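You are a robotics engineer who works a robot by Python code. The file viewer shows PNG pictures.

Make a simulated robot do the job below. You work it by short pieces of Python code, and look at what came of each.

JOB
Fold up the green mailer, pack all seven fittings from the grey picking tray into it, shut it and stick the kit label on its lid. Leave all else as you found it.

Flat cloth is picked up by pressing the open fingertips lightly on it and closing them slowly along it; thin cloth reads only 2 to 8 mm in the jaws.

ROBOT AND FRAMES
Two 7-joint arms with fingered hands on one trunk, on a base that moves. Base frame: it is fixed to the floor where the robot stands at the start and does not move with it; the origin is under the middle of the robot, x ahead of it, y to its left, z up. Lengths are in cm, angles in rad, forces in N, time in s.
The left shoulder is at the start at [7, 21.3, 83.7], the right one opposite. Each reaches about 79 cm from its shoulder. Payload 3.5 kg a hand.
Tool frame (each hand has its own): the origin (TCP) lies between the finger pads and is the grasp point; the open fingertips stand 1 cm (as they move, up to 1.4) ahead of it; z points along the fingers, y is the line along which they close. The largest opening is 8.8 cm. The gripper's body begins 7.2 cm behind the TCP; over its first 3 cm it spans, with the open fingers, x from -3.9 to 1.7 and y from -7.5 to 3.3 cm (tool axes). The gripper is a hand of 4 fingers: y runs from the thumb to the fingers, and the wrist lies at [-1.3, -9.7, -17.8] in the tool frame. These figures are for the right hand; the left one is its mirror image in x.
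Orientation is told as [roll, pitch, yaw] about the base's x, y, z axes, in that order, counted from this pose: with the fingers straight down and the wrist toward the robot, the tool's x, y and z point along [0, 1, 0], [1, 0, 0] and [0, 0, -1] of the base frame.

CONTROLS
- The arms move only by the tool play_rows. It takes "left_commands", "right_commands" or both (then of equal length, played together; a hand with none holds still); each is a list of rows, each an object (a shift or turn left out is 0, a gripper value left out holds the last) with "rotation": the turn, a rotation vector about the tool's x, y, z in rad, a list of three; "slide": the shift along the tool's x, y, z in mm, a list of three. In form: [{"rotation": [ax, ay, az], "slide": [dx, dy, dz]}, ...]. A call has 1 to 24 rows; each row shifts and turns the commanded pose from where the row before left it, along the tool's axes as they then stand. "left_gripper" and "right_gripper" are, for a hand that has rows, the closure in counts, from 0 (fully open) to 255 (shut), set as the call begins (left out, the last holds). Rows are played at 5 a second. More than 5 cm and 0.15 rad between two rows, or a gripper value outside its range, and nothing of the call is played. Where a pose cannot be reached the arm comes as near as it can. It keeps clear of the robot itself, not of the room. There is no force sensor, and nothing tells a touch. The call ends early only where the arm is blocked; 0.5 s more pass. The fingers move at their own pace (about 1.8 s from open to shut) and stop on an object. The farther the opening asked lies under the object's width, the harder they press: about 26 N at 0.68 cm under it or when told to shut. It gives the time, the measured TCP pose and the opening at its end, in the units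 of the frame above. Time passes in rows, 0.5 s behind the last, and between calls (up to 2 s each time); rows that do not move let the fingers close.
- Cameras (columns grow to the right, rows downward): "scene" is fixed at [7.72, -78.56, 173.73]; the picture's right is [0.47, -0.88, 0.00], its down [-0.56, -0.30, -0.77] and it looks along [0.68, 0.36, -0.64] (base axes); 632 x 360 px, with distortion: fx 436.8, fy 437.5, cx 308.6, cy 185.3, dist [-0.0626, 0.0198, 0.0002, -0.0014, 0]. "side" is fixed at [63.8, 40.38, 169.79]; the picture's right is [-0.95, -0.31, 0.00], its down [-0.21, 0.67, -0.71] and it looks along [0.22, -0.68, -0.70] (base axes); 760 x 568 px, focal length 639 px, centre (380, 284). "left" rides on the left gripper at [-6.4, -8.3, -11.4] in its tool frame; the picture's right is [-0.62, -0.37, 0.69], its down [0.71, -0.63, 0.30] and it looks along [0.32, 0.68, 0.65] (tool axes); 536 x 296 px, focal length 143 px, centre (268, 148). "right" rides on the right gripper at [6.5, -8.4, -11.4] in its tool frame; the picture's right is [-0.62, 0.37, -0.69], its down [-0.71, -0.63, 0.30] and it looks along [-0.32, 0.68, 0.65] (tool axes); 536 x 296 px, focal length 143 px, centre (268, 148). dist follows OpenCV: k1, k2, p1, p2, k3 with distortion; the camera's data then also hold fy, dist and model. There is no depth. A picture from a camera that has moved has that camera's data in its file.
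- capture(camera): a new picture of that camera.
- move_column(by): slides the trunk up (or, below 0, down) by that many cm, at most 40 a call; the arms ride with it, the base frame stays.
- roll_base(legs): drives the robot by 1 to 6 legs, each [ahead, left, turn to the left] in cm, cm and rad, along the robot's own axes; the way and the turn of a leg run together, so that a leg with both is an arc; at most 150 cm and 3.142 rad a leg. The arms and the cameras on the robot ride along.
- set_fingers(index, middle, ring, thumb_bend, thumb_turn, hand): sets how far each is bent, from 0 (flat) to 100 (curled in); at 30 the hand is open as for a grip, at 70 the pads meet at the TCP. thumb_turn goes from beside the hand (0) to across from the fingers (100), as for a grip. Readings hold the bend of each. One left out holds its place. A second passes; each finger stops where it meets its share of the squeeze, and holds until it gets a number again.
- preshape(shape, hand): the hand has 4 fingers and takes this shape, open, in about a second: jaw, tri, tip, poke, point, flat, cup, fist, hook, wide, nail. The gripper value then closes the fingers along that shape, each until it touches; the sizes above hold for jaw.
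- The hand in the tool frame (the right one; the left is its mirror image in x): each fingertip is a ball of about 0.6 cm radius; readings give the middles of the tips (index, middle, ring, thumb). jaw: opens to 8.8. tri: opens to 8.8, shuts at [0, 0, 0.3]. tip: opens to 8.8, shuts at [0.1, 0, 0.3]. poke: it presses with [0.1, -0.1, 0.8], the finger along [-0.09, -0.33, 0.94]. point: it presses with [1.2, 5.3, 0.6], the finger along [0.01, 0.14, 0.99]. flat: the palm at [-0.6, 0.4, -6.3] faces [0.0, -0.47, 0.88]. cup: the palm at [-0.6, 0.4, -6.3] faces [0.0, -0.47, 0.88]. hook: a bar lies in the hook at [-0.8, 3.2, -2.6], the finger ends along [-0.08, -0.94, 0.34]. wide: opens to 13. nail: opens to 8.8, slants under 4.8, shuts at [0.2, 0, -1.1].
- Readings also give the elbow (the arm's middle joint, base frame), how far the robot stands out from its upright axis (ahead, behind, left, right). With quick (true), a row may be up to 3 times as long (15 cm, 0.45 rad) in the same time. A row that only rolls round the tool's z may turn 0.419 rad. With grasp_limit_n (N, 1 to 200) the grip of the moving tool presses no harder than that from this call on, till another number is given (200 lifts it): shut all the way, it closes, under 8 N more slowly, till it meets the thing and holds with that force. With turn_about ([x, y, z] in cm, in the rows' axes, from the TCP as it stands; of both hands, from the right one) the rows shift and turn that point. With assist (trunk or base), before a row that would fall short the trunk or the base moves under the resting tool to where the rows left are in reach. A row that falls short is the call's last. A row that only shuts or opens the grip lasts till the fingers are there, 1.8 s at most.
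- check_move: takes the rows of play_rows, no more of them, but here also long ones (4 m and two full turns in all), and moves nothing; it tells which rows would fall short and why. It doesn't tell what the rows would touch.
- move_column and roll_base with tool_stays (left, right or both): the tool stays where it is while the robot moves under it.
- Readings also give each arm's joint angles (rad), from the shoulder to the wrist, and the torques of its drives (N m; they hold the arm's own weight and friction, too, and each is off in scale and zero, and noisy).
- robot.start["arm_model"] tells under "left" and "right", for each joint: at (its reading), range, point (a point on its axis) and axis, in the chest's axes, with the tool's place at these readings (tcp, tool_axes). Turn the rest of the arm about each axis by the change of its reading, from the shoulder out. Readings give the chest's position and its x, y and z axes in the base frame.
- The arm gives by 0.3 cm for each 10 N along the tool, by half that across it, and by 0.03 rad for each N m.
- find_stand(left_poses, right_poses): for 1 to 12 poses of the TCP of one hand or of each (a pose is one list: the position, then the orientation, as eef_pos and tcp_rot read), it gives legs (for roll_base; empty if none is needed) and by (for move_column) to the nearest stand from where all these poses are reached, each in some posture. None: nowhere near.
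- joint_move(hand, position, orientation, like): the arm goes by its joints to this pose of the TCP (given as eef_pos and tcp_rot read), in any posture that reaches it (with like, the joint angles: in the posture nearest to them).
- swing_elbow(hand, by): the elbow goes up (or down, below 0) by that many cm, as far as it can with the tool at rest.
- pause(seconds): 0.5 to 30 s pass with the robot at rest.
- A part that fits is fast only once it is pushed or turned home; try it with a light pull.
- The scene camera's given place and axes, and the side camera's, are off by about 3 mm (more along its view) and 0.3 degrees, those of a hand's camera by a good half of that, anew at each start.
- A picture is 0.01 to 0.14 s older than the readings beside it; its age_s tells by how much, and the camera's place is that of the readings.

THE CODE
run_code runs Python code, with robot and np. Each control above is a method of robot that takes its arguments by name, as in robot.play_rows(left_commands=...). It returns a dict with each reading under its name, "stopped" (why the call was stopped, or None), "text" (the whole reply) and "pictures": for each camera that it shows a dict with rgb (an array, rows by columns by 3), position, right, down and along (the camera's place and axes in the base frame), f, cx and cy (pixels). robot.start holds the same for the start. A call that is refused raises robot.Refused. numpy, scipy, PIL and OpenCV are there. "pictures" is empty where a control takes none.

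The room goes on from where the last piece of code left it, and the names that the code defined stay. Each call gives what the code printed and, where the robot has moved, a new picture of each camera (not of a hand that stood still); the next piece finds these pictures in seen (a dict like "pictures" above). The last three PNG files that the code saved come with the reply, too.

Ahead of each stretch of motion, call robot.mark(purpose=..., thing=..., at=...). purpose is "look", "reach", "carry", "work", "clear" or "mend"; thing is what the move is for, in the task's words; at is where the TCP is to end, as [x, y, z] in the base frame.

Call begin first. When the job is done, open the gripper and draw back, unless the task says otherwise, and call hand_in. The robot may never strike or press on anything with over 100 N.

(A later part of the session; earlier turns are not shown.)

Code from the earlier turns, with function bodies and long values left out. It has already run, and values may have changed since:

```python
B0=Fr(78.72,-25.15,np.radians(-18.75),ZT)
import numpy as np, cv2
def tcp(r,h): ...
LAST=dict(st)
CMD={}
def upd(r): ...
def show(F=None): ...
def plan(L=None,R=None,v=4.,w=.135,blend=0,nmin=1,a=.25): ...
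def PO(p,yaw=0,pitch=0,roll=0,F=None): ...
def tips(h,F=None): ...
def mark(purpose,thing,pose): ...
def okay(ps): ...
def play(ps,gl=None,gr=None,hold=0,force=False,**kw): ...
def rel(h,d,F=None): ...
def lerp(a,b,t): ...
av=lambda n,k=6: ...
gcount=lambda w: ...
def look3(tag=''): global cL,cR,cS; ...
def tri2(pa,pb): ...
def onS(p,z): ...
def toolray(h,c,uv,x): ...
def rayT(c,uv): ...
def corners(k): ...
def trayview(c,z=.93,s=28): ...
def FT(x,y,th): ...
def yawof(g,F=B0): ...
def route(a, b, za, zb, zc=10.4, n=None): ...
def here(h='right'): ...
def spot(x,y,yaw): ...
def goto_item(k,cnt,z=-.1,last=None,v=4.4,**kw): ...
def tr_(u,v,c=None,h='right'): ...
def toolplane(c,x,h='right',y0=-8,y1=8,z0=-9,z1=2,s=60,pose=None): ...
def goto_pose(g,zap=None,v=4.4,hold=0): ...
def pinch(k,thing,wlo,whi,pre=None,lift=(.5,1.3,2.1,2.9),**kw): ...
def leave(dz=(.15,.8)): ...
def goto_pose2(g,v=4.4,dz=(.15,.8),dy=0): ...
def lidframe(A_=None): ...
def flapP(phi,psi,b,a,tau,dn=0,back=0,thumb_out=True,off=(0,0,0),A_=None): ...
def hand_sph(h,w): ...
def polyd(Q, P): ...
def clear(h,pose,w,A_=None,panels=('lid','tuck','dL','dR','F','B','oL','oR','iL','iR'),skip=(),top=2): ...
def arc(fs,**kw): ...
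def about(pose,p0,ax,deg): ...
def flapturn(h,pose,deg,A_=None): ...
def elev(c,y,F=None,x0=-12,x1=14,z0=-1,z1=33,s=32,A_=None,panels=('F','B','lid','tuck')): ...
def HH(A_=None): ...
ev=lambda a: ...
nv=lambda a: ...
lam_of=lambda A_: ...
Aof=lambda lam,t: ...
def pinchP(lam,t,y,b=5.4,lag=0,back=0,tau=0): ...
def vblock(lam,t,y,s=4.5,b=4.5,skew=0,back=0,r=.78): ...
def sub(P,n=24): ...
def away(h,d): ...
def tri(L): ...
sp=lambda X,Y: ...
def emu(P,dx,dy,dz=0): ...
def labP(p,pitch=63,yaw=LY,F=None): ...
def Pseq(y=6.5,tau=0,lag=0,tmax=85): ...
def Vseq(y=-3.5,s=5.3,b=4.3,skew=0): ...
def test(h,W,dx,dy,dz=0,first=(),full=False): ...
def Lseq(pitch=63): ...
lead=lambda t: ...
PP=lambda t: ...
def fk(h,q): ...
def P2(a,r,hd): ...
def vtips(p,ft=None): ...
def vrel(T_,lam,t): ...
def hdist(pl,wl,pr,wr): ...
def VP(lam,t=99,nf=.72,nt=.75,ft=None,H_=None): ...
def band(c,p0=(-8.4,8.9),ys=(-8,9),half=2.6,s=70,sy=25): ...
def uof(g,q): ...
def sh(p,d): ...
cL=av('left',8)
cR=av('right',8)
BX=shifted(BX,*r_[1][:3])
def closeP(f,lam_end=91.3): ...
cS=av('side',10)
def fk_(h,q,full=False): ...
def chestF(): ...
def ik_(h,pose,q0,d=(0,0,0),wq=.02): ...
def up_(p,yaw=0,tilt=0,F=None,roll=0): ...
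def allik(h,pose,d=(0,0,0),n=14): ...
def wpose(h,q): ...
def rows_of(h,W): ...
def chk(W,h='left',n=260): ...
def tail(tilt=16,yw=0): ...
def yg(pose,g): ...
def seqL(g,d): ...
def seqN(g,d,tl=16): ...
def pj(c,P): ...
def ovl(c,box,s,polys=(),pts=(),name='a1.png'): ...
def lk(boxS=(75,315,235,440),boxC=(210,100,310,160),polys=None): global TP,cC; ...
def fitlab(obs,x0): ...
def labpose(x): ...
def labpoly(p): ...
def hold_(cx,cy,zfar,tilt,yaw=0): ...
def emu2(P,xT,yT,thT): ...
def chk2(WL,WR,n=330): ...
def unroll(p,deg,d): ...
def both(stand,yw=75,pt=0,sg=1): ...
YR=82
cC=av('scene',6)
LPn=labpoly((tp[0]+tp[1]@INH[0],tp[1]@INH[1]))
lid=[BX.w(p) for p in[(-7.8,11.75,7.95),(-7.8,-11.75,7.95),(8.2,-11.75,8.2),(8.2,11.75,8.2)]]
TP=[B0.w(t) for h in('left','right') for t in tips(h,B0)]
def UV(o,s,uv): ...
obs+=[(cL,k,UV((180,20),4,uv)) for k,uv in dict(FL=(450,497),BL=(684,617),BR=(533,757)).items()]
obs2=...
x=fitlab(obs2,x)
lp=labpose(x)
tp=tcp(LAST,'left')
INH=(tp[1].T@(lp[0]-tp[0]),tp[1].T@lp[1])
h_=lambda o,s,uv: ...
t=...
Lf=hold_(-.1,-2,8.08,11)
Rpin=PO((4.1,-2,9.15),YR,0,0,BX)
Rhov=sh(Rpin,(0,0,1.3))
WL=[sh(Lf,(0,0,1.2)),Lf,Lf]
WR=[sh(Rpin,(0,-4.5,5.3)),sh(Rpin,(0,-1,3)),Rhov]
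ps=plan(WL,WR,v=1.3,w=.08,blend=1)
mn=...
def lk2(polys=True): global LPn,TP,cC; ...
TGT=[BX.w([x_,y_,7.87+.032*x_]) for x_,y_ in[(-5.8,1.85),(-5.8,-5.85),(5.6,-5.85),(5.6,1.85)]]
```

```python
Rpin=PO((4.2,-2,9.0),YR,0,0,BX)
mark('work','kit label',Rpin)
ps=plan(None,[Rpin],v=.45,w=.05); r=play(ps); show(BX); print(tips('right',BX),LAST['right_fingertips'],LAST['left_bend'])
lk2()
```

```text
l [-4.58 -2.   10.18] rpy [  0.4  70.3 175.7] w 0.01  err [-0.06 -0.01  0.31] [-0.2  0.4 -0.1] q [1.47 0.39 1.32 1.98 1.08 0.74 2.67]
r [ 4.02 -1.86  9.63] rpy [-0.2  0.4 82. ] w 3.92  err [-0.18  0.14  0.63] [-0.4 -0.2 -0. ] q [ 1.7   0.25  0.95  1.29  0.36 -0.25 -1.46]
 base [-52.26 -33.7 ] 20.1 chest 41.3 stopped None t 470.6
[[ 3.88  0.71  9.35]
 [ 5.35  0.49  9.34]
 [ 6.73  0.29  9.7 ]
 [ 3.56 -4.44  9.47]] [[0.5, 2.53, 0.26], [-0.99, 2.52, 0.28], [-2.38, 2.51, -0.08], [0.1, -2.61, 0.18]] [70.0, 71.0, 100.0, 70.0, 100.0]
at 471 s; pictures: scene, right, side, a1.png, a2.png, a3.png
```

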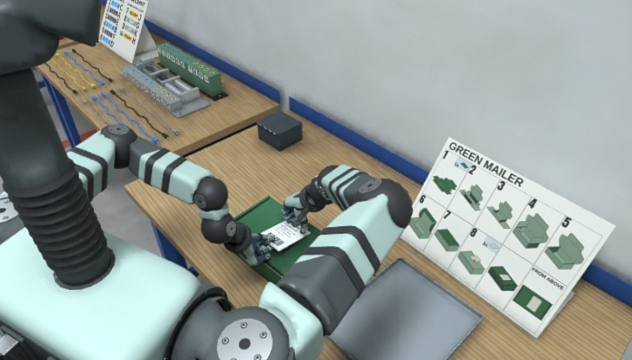

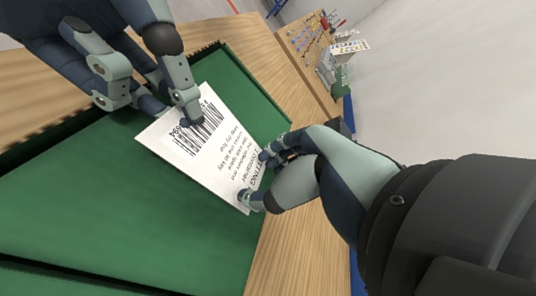

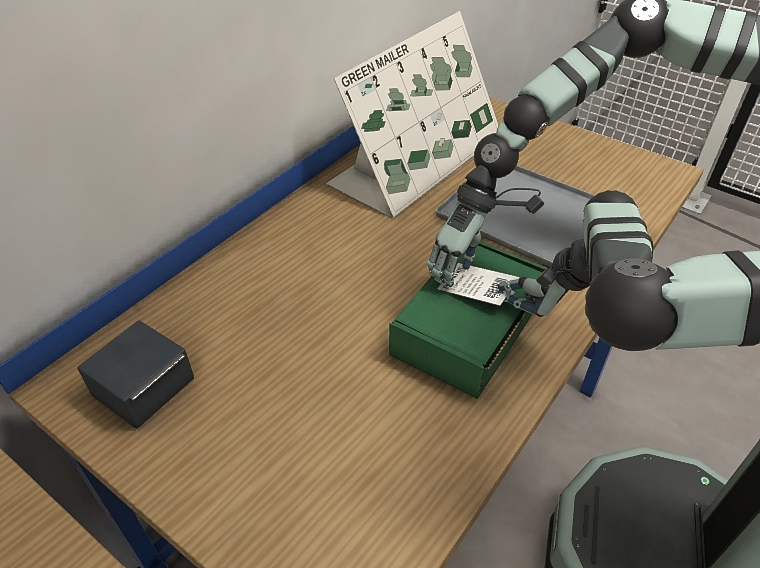

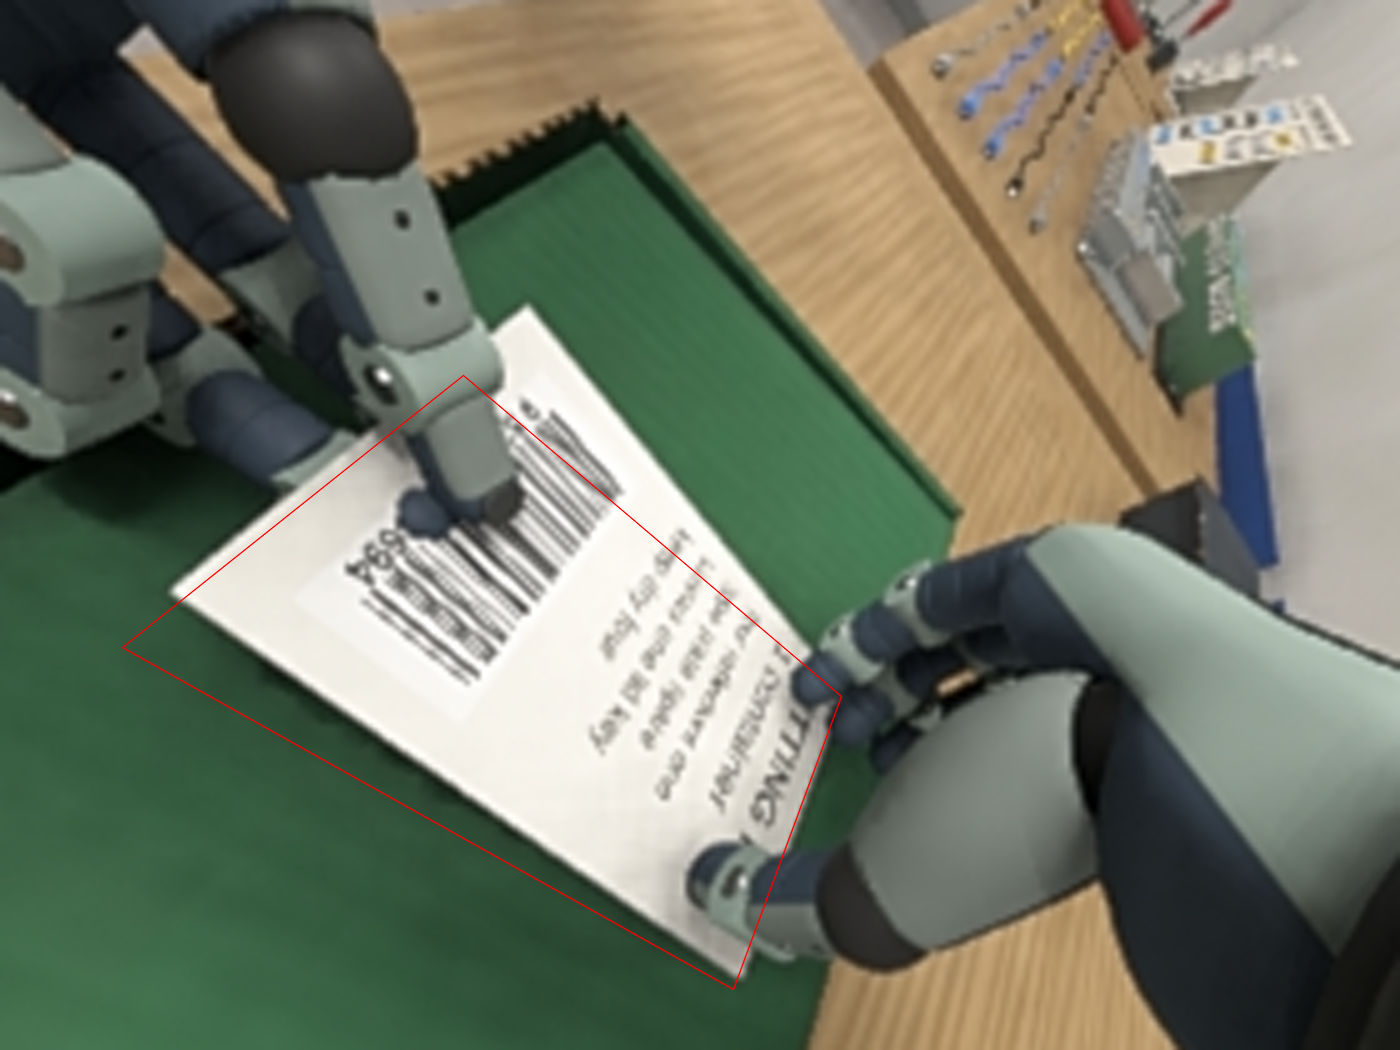

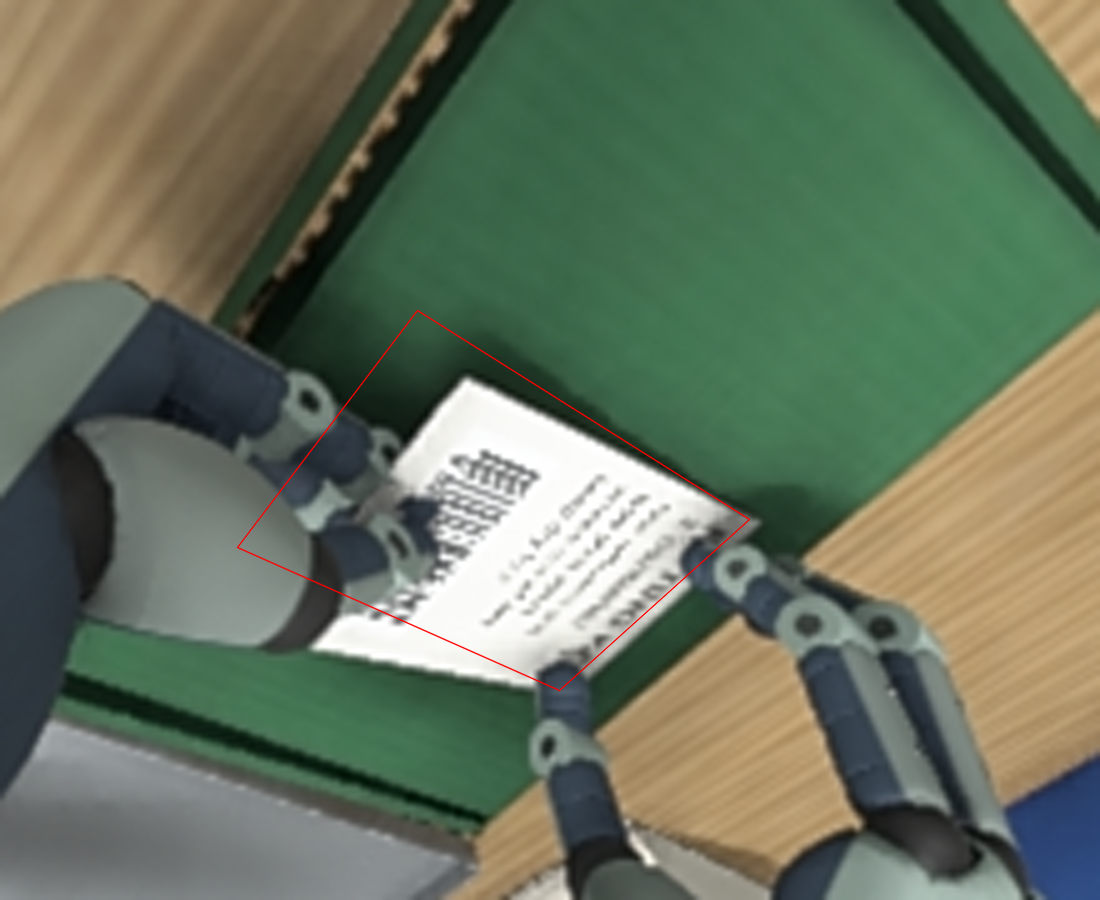

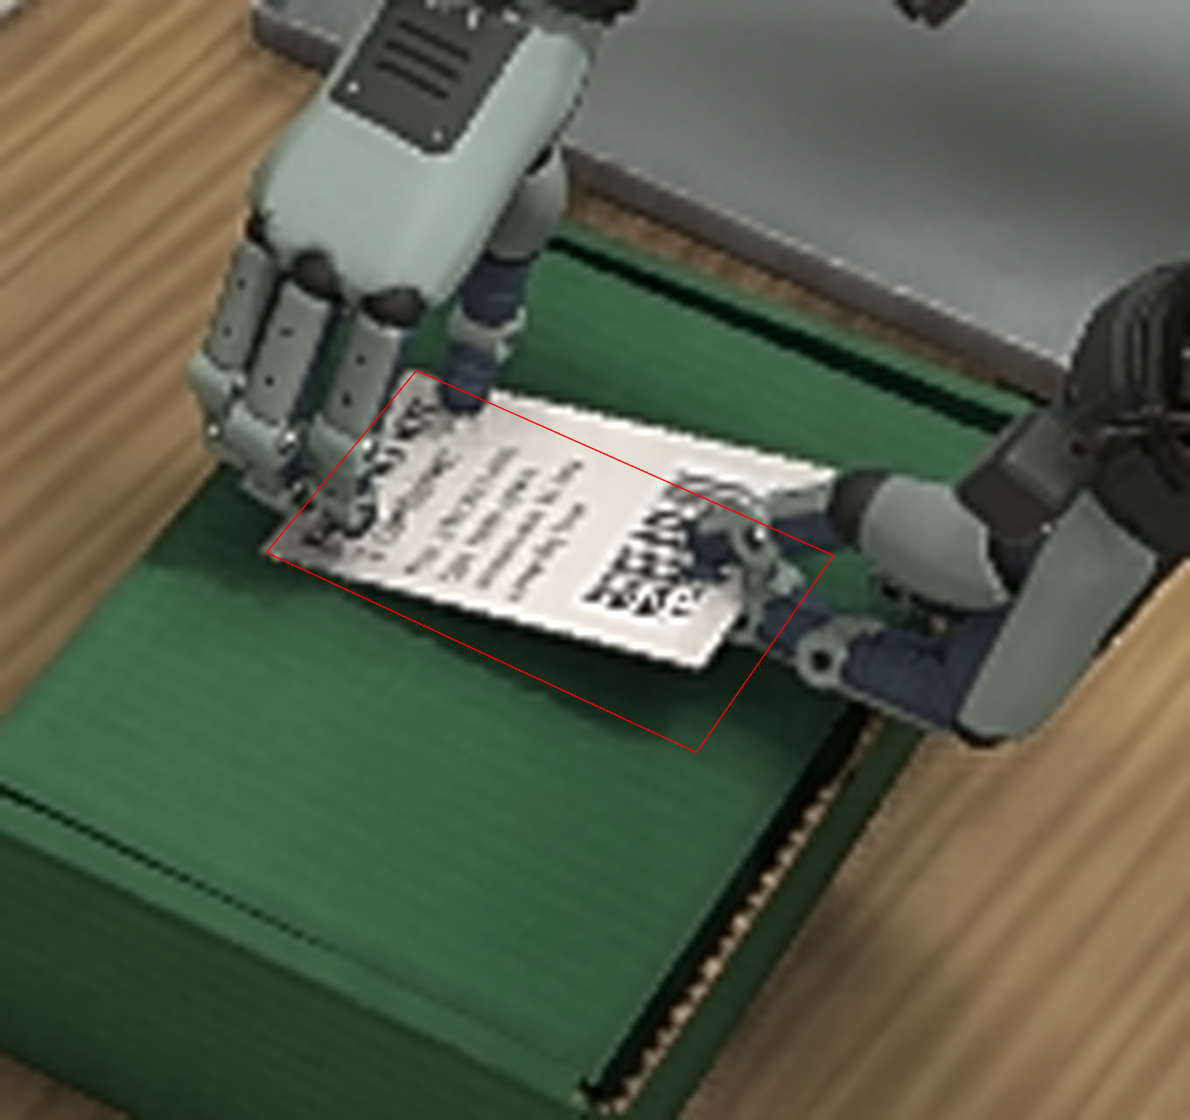

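```python
p=rel('left',(-3.4,0,-.1))
print(okay(plan([p],None,v=.7,w=.05)), LAST['right_joint torques'])
mark('clear','kit label',p)
upd(robot.set_fingers(thumb_bend=56,hand='left')); print(LAST['left_fingertips'],LAST['left_bend']); show(BX)
ft=np.array(LAST['left_fingertips'])
if ft[3,1]<-1.3:
    r=play(plan([p],None,v=.7,w=.05)); show(BX); print(LAST['left_fingertips'],tips('right',BX),LAST['right_joint torques'])
lk2()
```

```text
(True, 'every row is in reach') [12.83, 0.35, 2.69, -1.84, 0.14, 0.16, -0.04]
[[-0.8, 0.22, 0.27], [0.69, 0.1, 0.42], [2.09, -0.35, -5.54], [0.04, -2.02, 0.17]] [70.0, 71.0, 100.0, 60.0, 100.0]
l [-4.56 -1.82 10.05] rpy [  0.1  70.1 175.7] w 1.02  err [-0.03  0.16  0.18] [-0.1  0.5  0.1] q [1.47 0.39 1.31 1.98 1.07 0.74 2.67]
r [ 3.98 -1.82  9.66] rpy [-0.2  0.5 82. ] w 3.86  err [-0.22  0.18  0.66] [-0.5 -0.2 -0. ] q [ 1.7   0.24  0.95  1.29  0.37 -0.25 -1.45]
 base [-52.26 -33.7 ] 20.1 chest 41.3 stopped None t 471.6
l [-7.94 -1.6   9.85] rpy [  0.1  70.4 175.7] w 1.03  err [-0.02  0.39  0.08] [-0.1  0.2  0.1] q [1.47 0.41 1.28 2.12 1.14 0.81 2.79]
r [ 4.1  -1.95  9.33] rpy [-0.2  0.1 81.9] w 3.86  err [-0.1   0.05  0.33] [-0.1 -0.2 -0.1] q [ 1.69  0.25  0.95  1.3   0.35 -0.24 -1.46]
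 base [-52.26 -33.7 ] 20.1 chest 41.4 stopped None t 473.9
[[-0.8, 0.22, 0.27], [0.77, -0.03, 0.3], [2.09, -0.35, -5.54], [0.04, -2.02, 0.17]] [[ 3.97  0.63  9.06]
 [ 5.39  0.25  8.95]
 [ 6.81  0.2   9.41]
 [ 3.72 -4.59  9.21]] [14.93, 0.95, 4.51, -1.93, -0.58, 0.02, 0.04]
at 474 s; pictures: scene, right, left, side, a1.png, a2.png, a3.png
```

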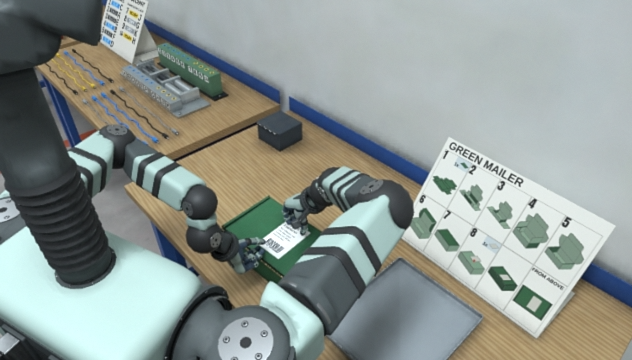

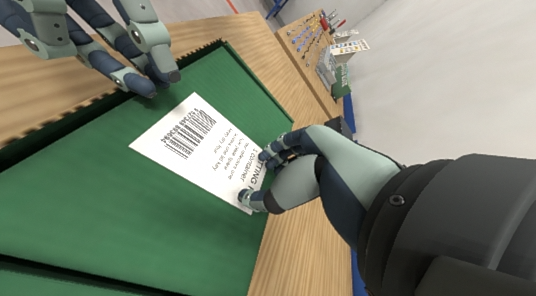

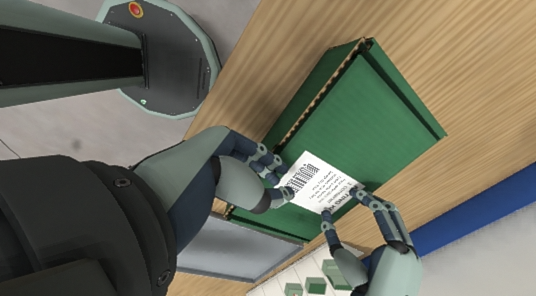

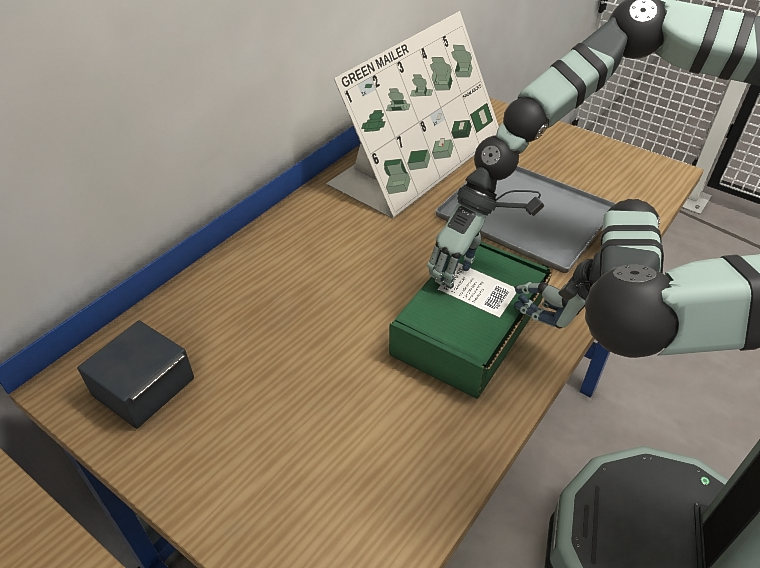

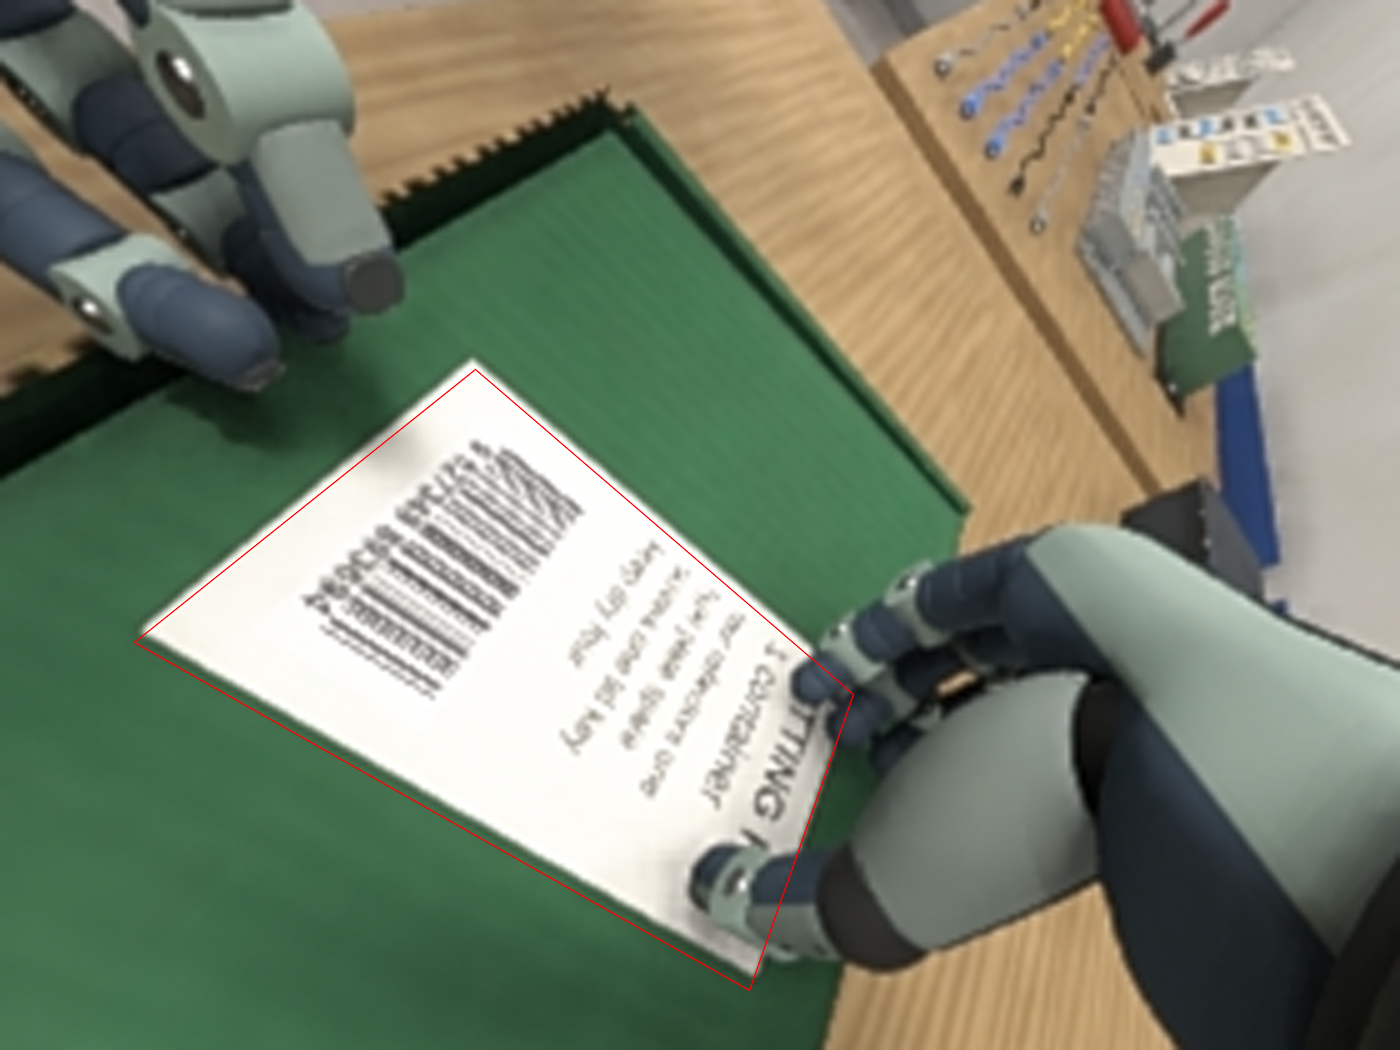

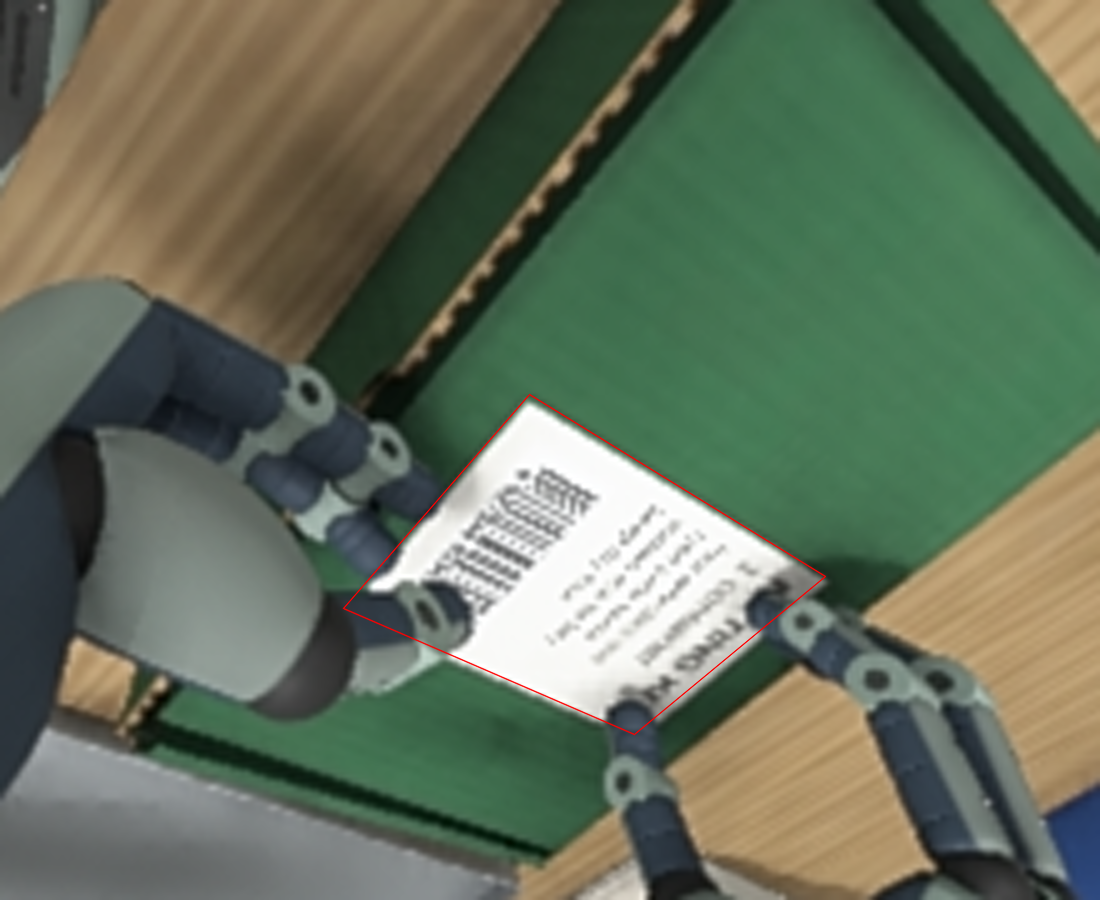

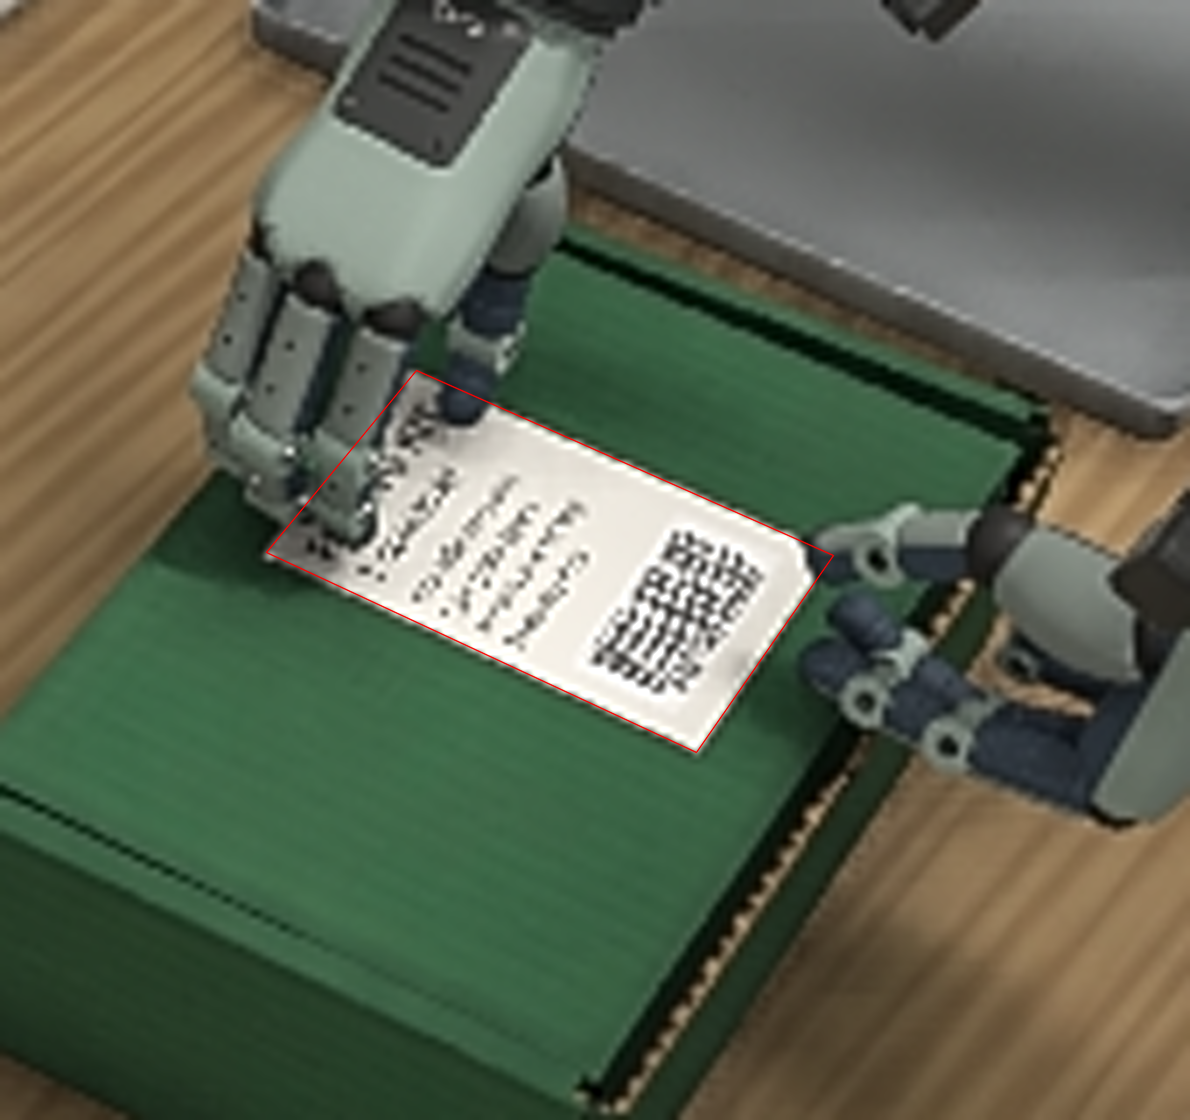

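```python
c0=CMD['left']
WL=[unroll(c0,8,(-.8,1.5,2.2)),unroll(c0,55,(-3,17,8))]
psL=plan(WL,None,v=2.6,w=.12,blend=1.5)['left']; n=len(psL)
Rp=PO((4.2,-2,8.45),YR,0,0,BX); r0=CMD['right']
psR=[lerp(r0,Rp,min(1,(i+1)/3)) for i in range(n)]
ps={'left':psL,'right':psR}; print(n,okay(ps))
low=[]
for p in psL:
    N,X,r_=hand_sph('left',0); X[[i for i,n_ in enumerate(N) if n_[1:]=='P' and n_[0] in 'im'],1]=1.7
    Q=np.array([BX.l(p[0]+p[1]@x_) for x_ in X]); low.append(round(float((Q[:,2]-r_).min()),1))
print(low)
assert okay(ps)[0]
mark('work','kit label',Rp)
r=play(ps); show(BX); print(tips('right',BX),LAST['right_fingertips'],LAST['right_joint torques'])
look3(); ovl(cR,(100,20,380,230),5,[TGT],[],'a1.png'); ovl(cS,(380,210,580,400),6,[TGT],[],'a3.png');
```

```text
10 (True, 'every row is in reach')
[7.9, 9.0, 10.0, 10.7, 11.6, 12.4, 13.3, 14.3, 15.0, 15.3]
l [-10.79  15.59  17.68] rpy [-43.8  48.9  89.7] w 1.03  err [ 0.14  0.57 -0.09] [-0.1  0.1 -0.1] q [1.77 1.21 1.25 2.25 0.93 0.38 1.16]
r [ 4.15 -1.88  9.13] rpy [-0.3  0.  81.9] w 3.92  err [-0.05  0.12  0.68] [-0.  -0.3 -0.1] q [ 1.69  0.25  0.95  1.29  0.35 -0.24 -1.46]
 base [-52.26 -33.7 ] 20.1 chest 41.1 stopped None t 476.4
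[[ 3.89  0.67  8.78]
 [ 5.41  0.55  8.81]
 [ 6.86  0.27  9.22]
 [ 3.76 -4.52  9.  ]] [[0.62, 2.49, 0.35], [-0.91, 2.59, 0.33], [-2.38, 2.51, -0.08], [0.01, -2.67, 0.13]] [12.16, 0.39, 2.73, -1.08, -0.02, 0.22, -0.04]
at 476 s; pictures: scene, left, side, a1.png, a3.png
```

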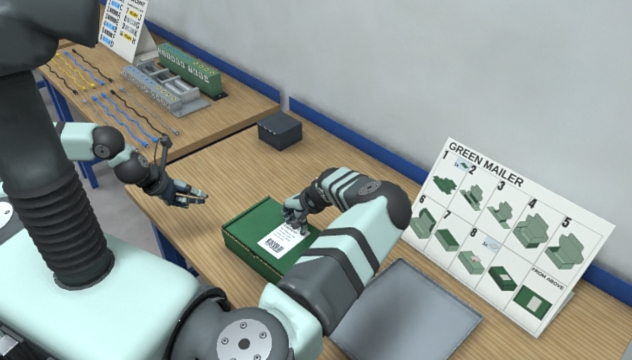

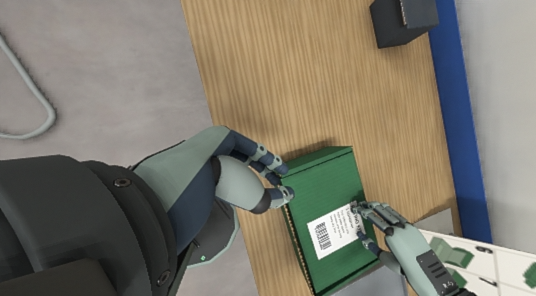

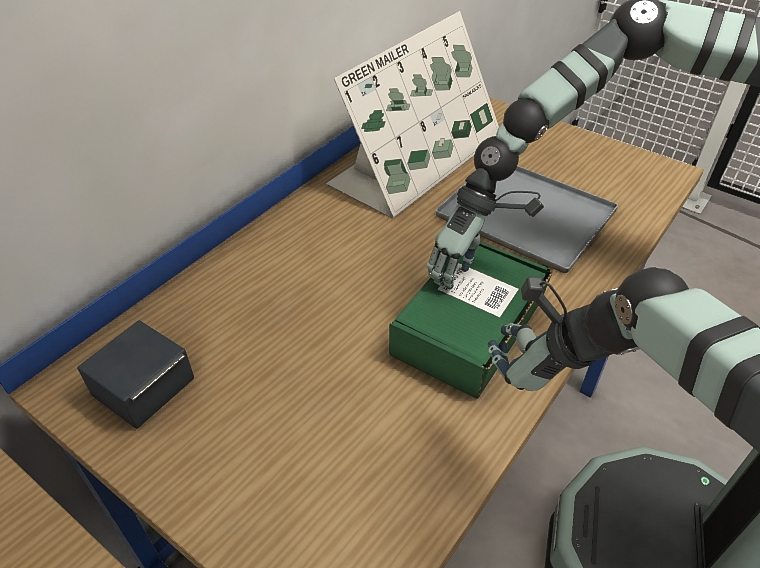

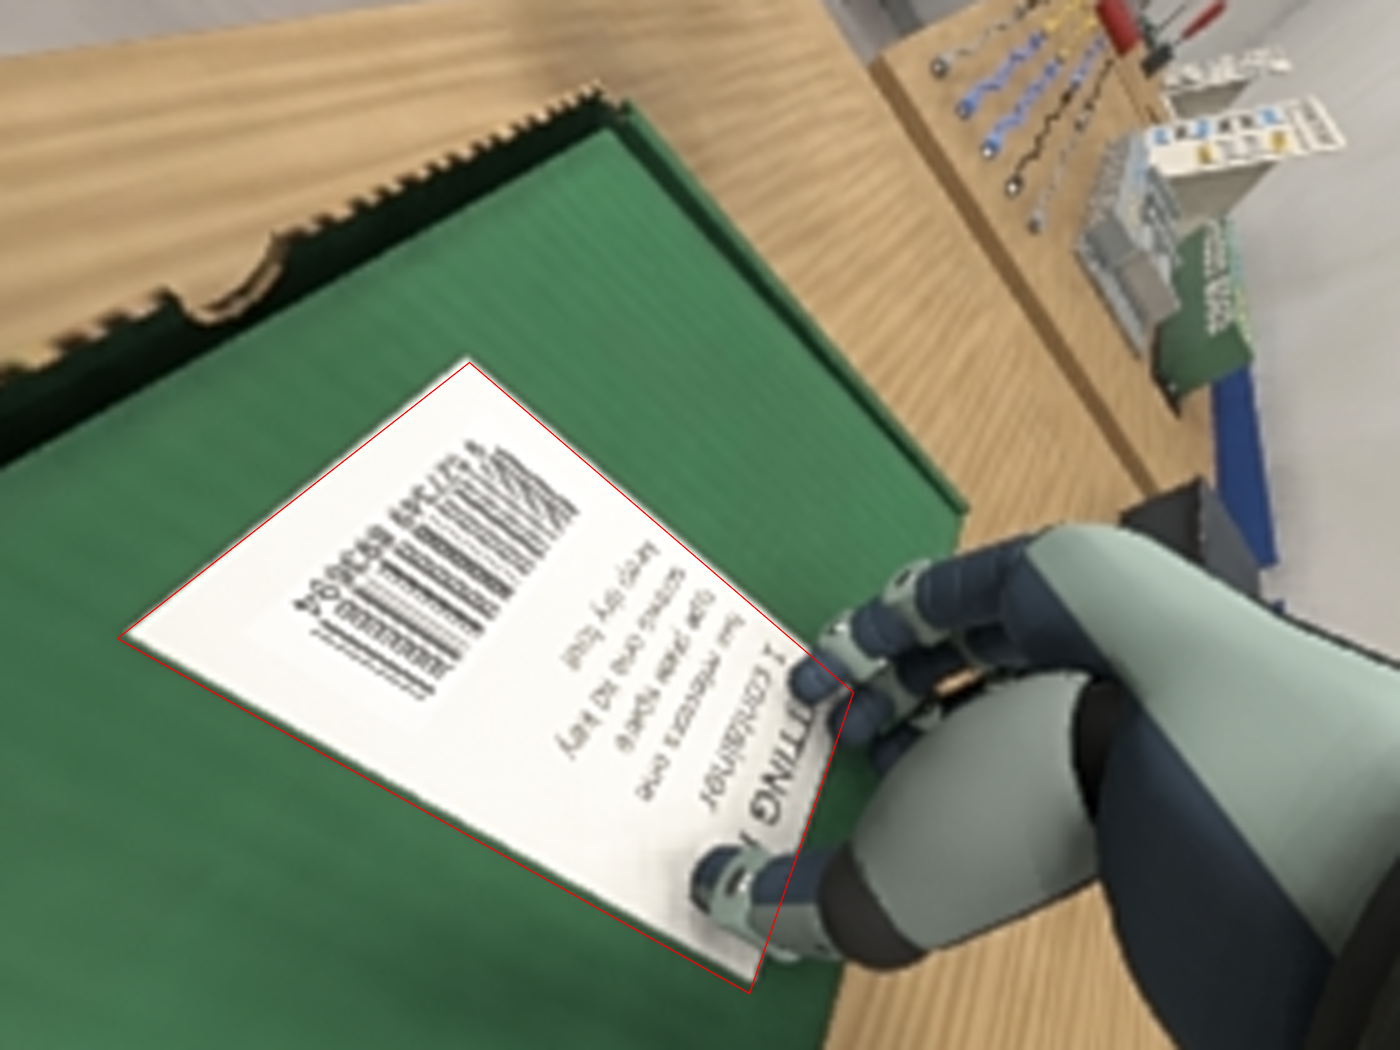

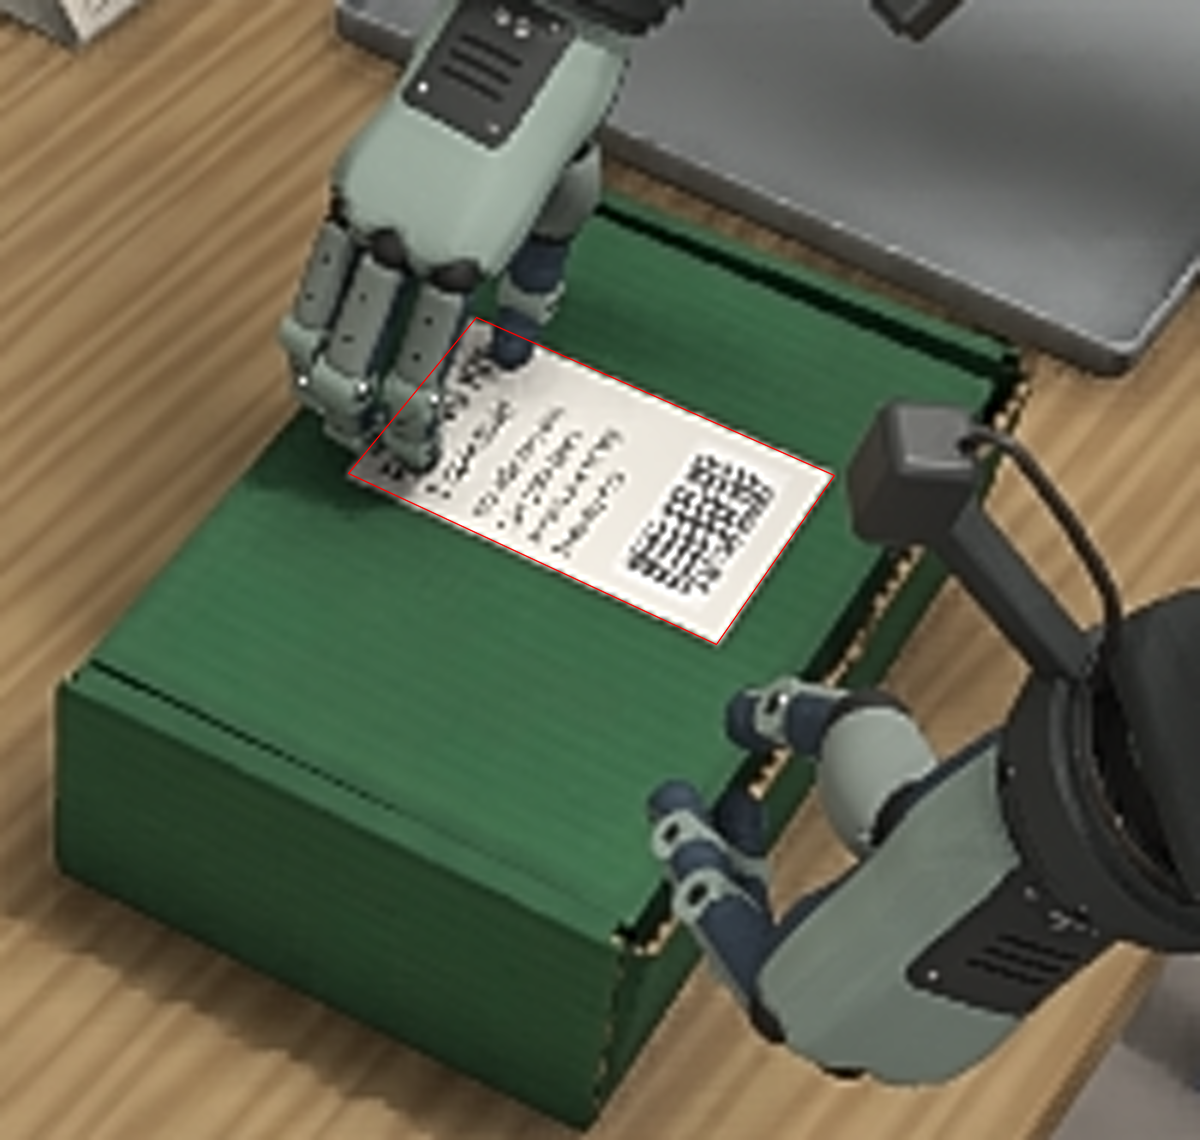

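```python
def dab(x_,y_,z_,hold=4):
    c=CMD['right']; up=(c[0]+[0,0,0],c[1]); p0=BX.l(c[0]); tgt=PO((x_,y_,z_),YR,0,0,BX); Rr=tgt[1]
    pts=[(p0[0],p0[1],9.2),(p0[0],p0[1],9.9),(p0[0]*.7+x_*.3,p0[1]*.7+y_*.3,10.2),(p0[0]*.3+x_*.7,p0[1]*.3+y_*.7,10.2),(x_,y_,9.8),(x_,y_,9.25),(x_,y_,8.8),(x_,y_,(8.8+z_)/2),(x_,y_,z_)]+[(x_,y_,z_)]*hold
    return [(BX.w(p),Rr) for p in pts]
psR=dab(-.5,-2,8.05); ps={'right':psR,'left':[CMD['left']]*len(psR)}; print(okay(ps))
mark('work','kit label',psR[-1])
r=play(ps,gr=gcount(1.4),gl=0); show(BX); print(tips('right',BX),LAST['right_fingertips'],LAST['right_joint torques'])
look3(); ovl(cR,(100,20,380,260),5,[TGT],[],'a1.png'); ovl(cS,(380,210,580,400),6,[TGT],[],'a3.png');
```

```text
(True, 'every row is in reach')
l [-10.76  15.6   17.62] rpy [-43.8  48.9  89.8] w 8.8  err [ 0.16  0.59 -0.15] [-0.1  0.1  0. ] q [1.71 1.21 1.3  2.24 0.94 0.39 1.16]
r [-0.48 -1.53  8.88] rpy [-0.3 -0.3 82.1] w 1.63  err [0.02 0.47 0.83] [ 0.2 -0.4  0.1] q [ 1.69  0.3   1.    1.5   0.39 -0.07 -1.44]
 base [-52.26 -33.7 ] 20.1 chest 41.2 stopped None t 480.1
[[-0.85  0.09  8.5 ]
 [ 0.6  -0.1   8.57]
 [ 2.04 -0.52  8.92]
 [-0.71 -3.14  8.56]] [[0.59, 1.56, 0.38], [-0.87, 1.57, 0.32], [-2.36, 1.35, -0.02], [0.01, -1.62, 0.31]] [9.0, 0.05, 0.13, -0.67, 1.53, 0.0, -0.07]
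at 480 s; pictures: scene, right, left, side, a1.png, a3.png
```

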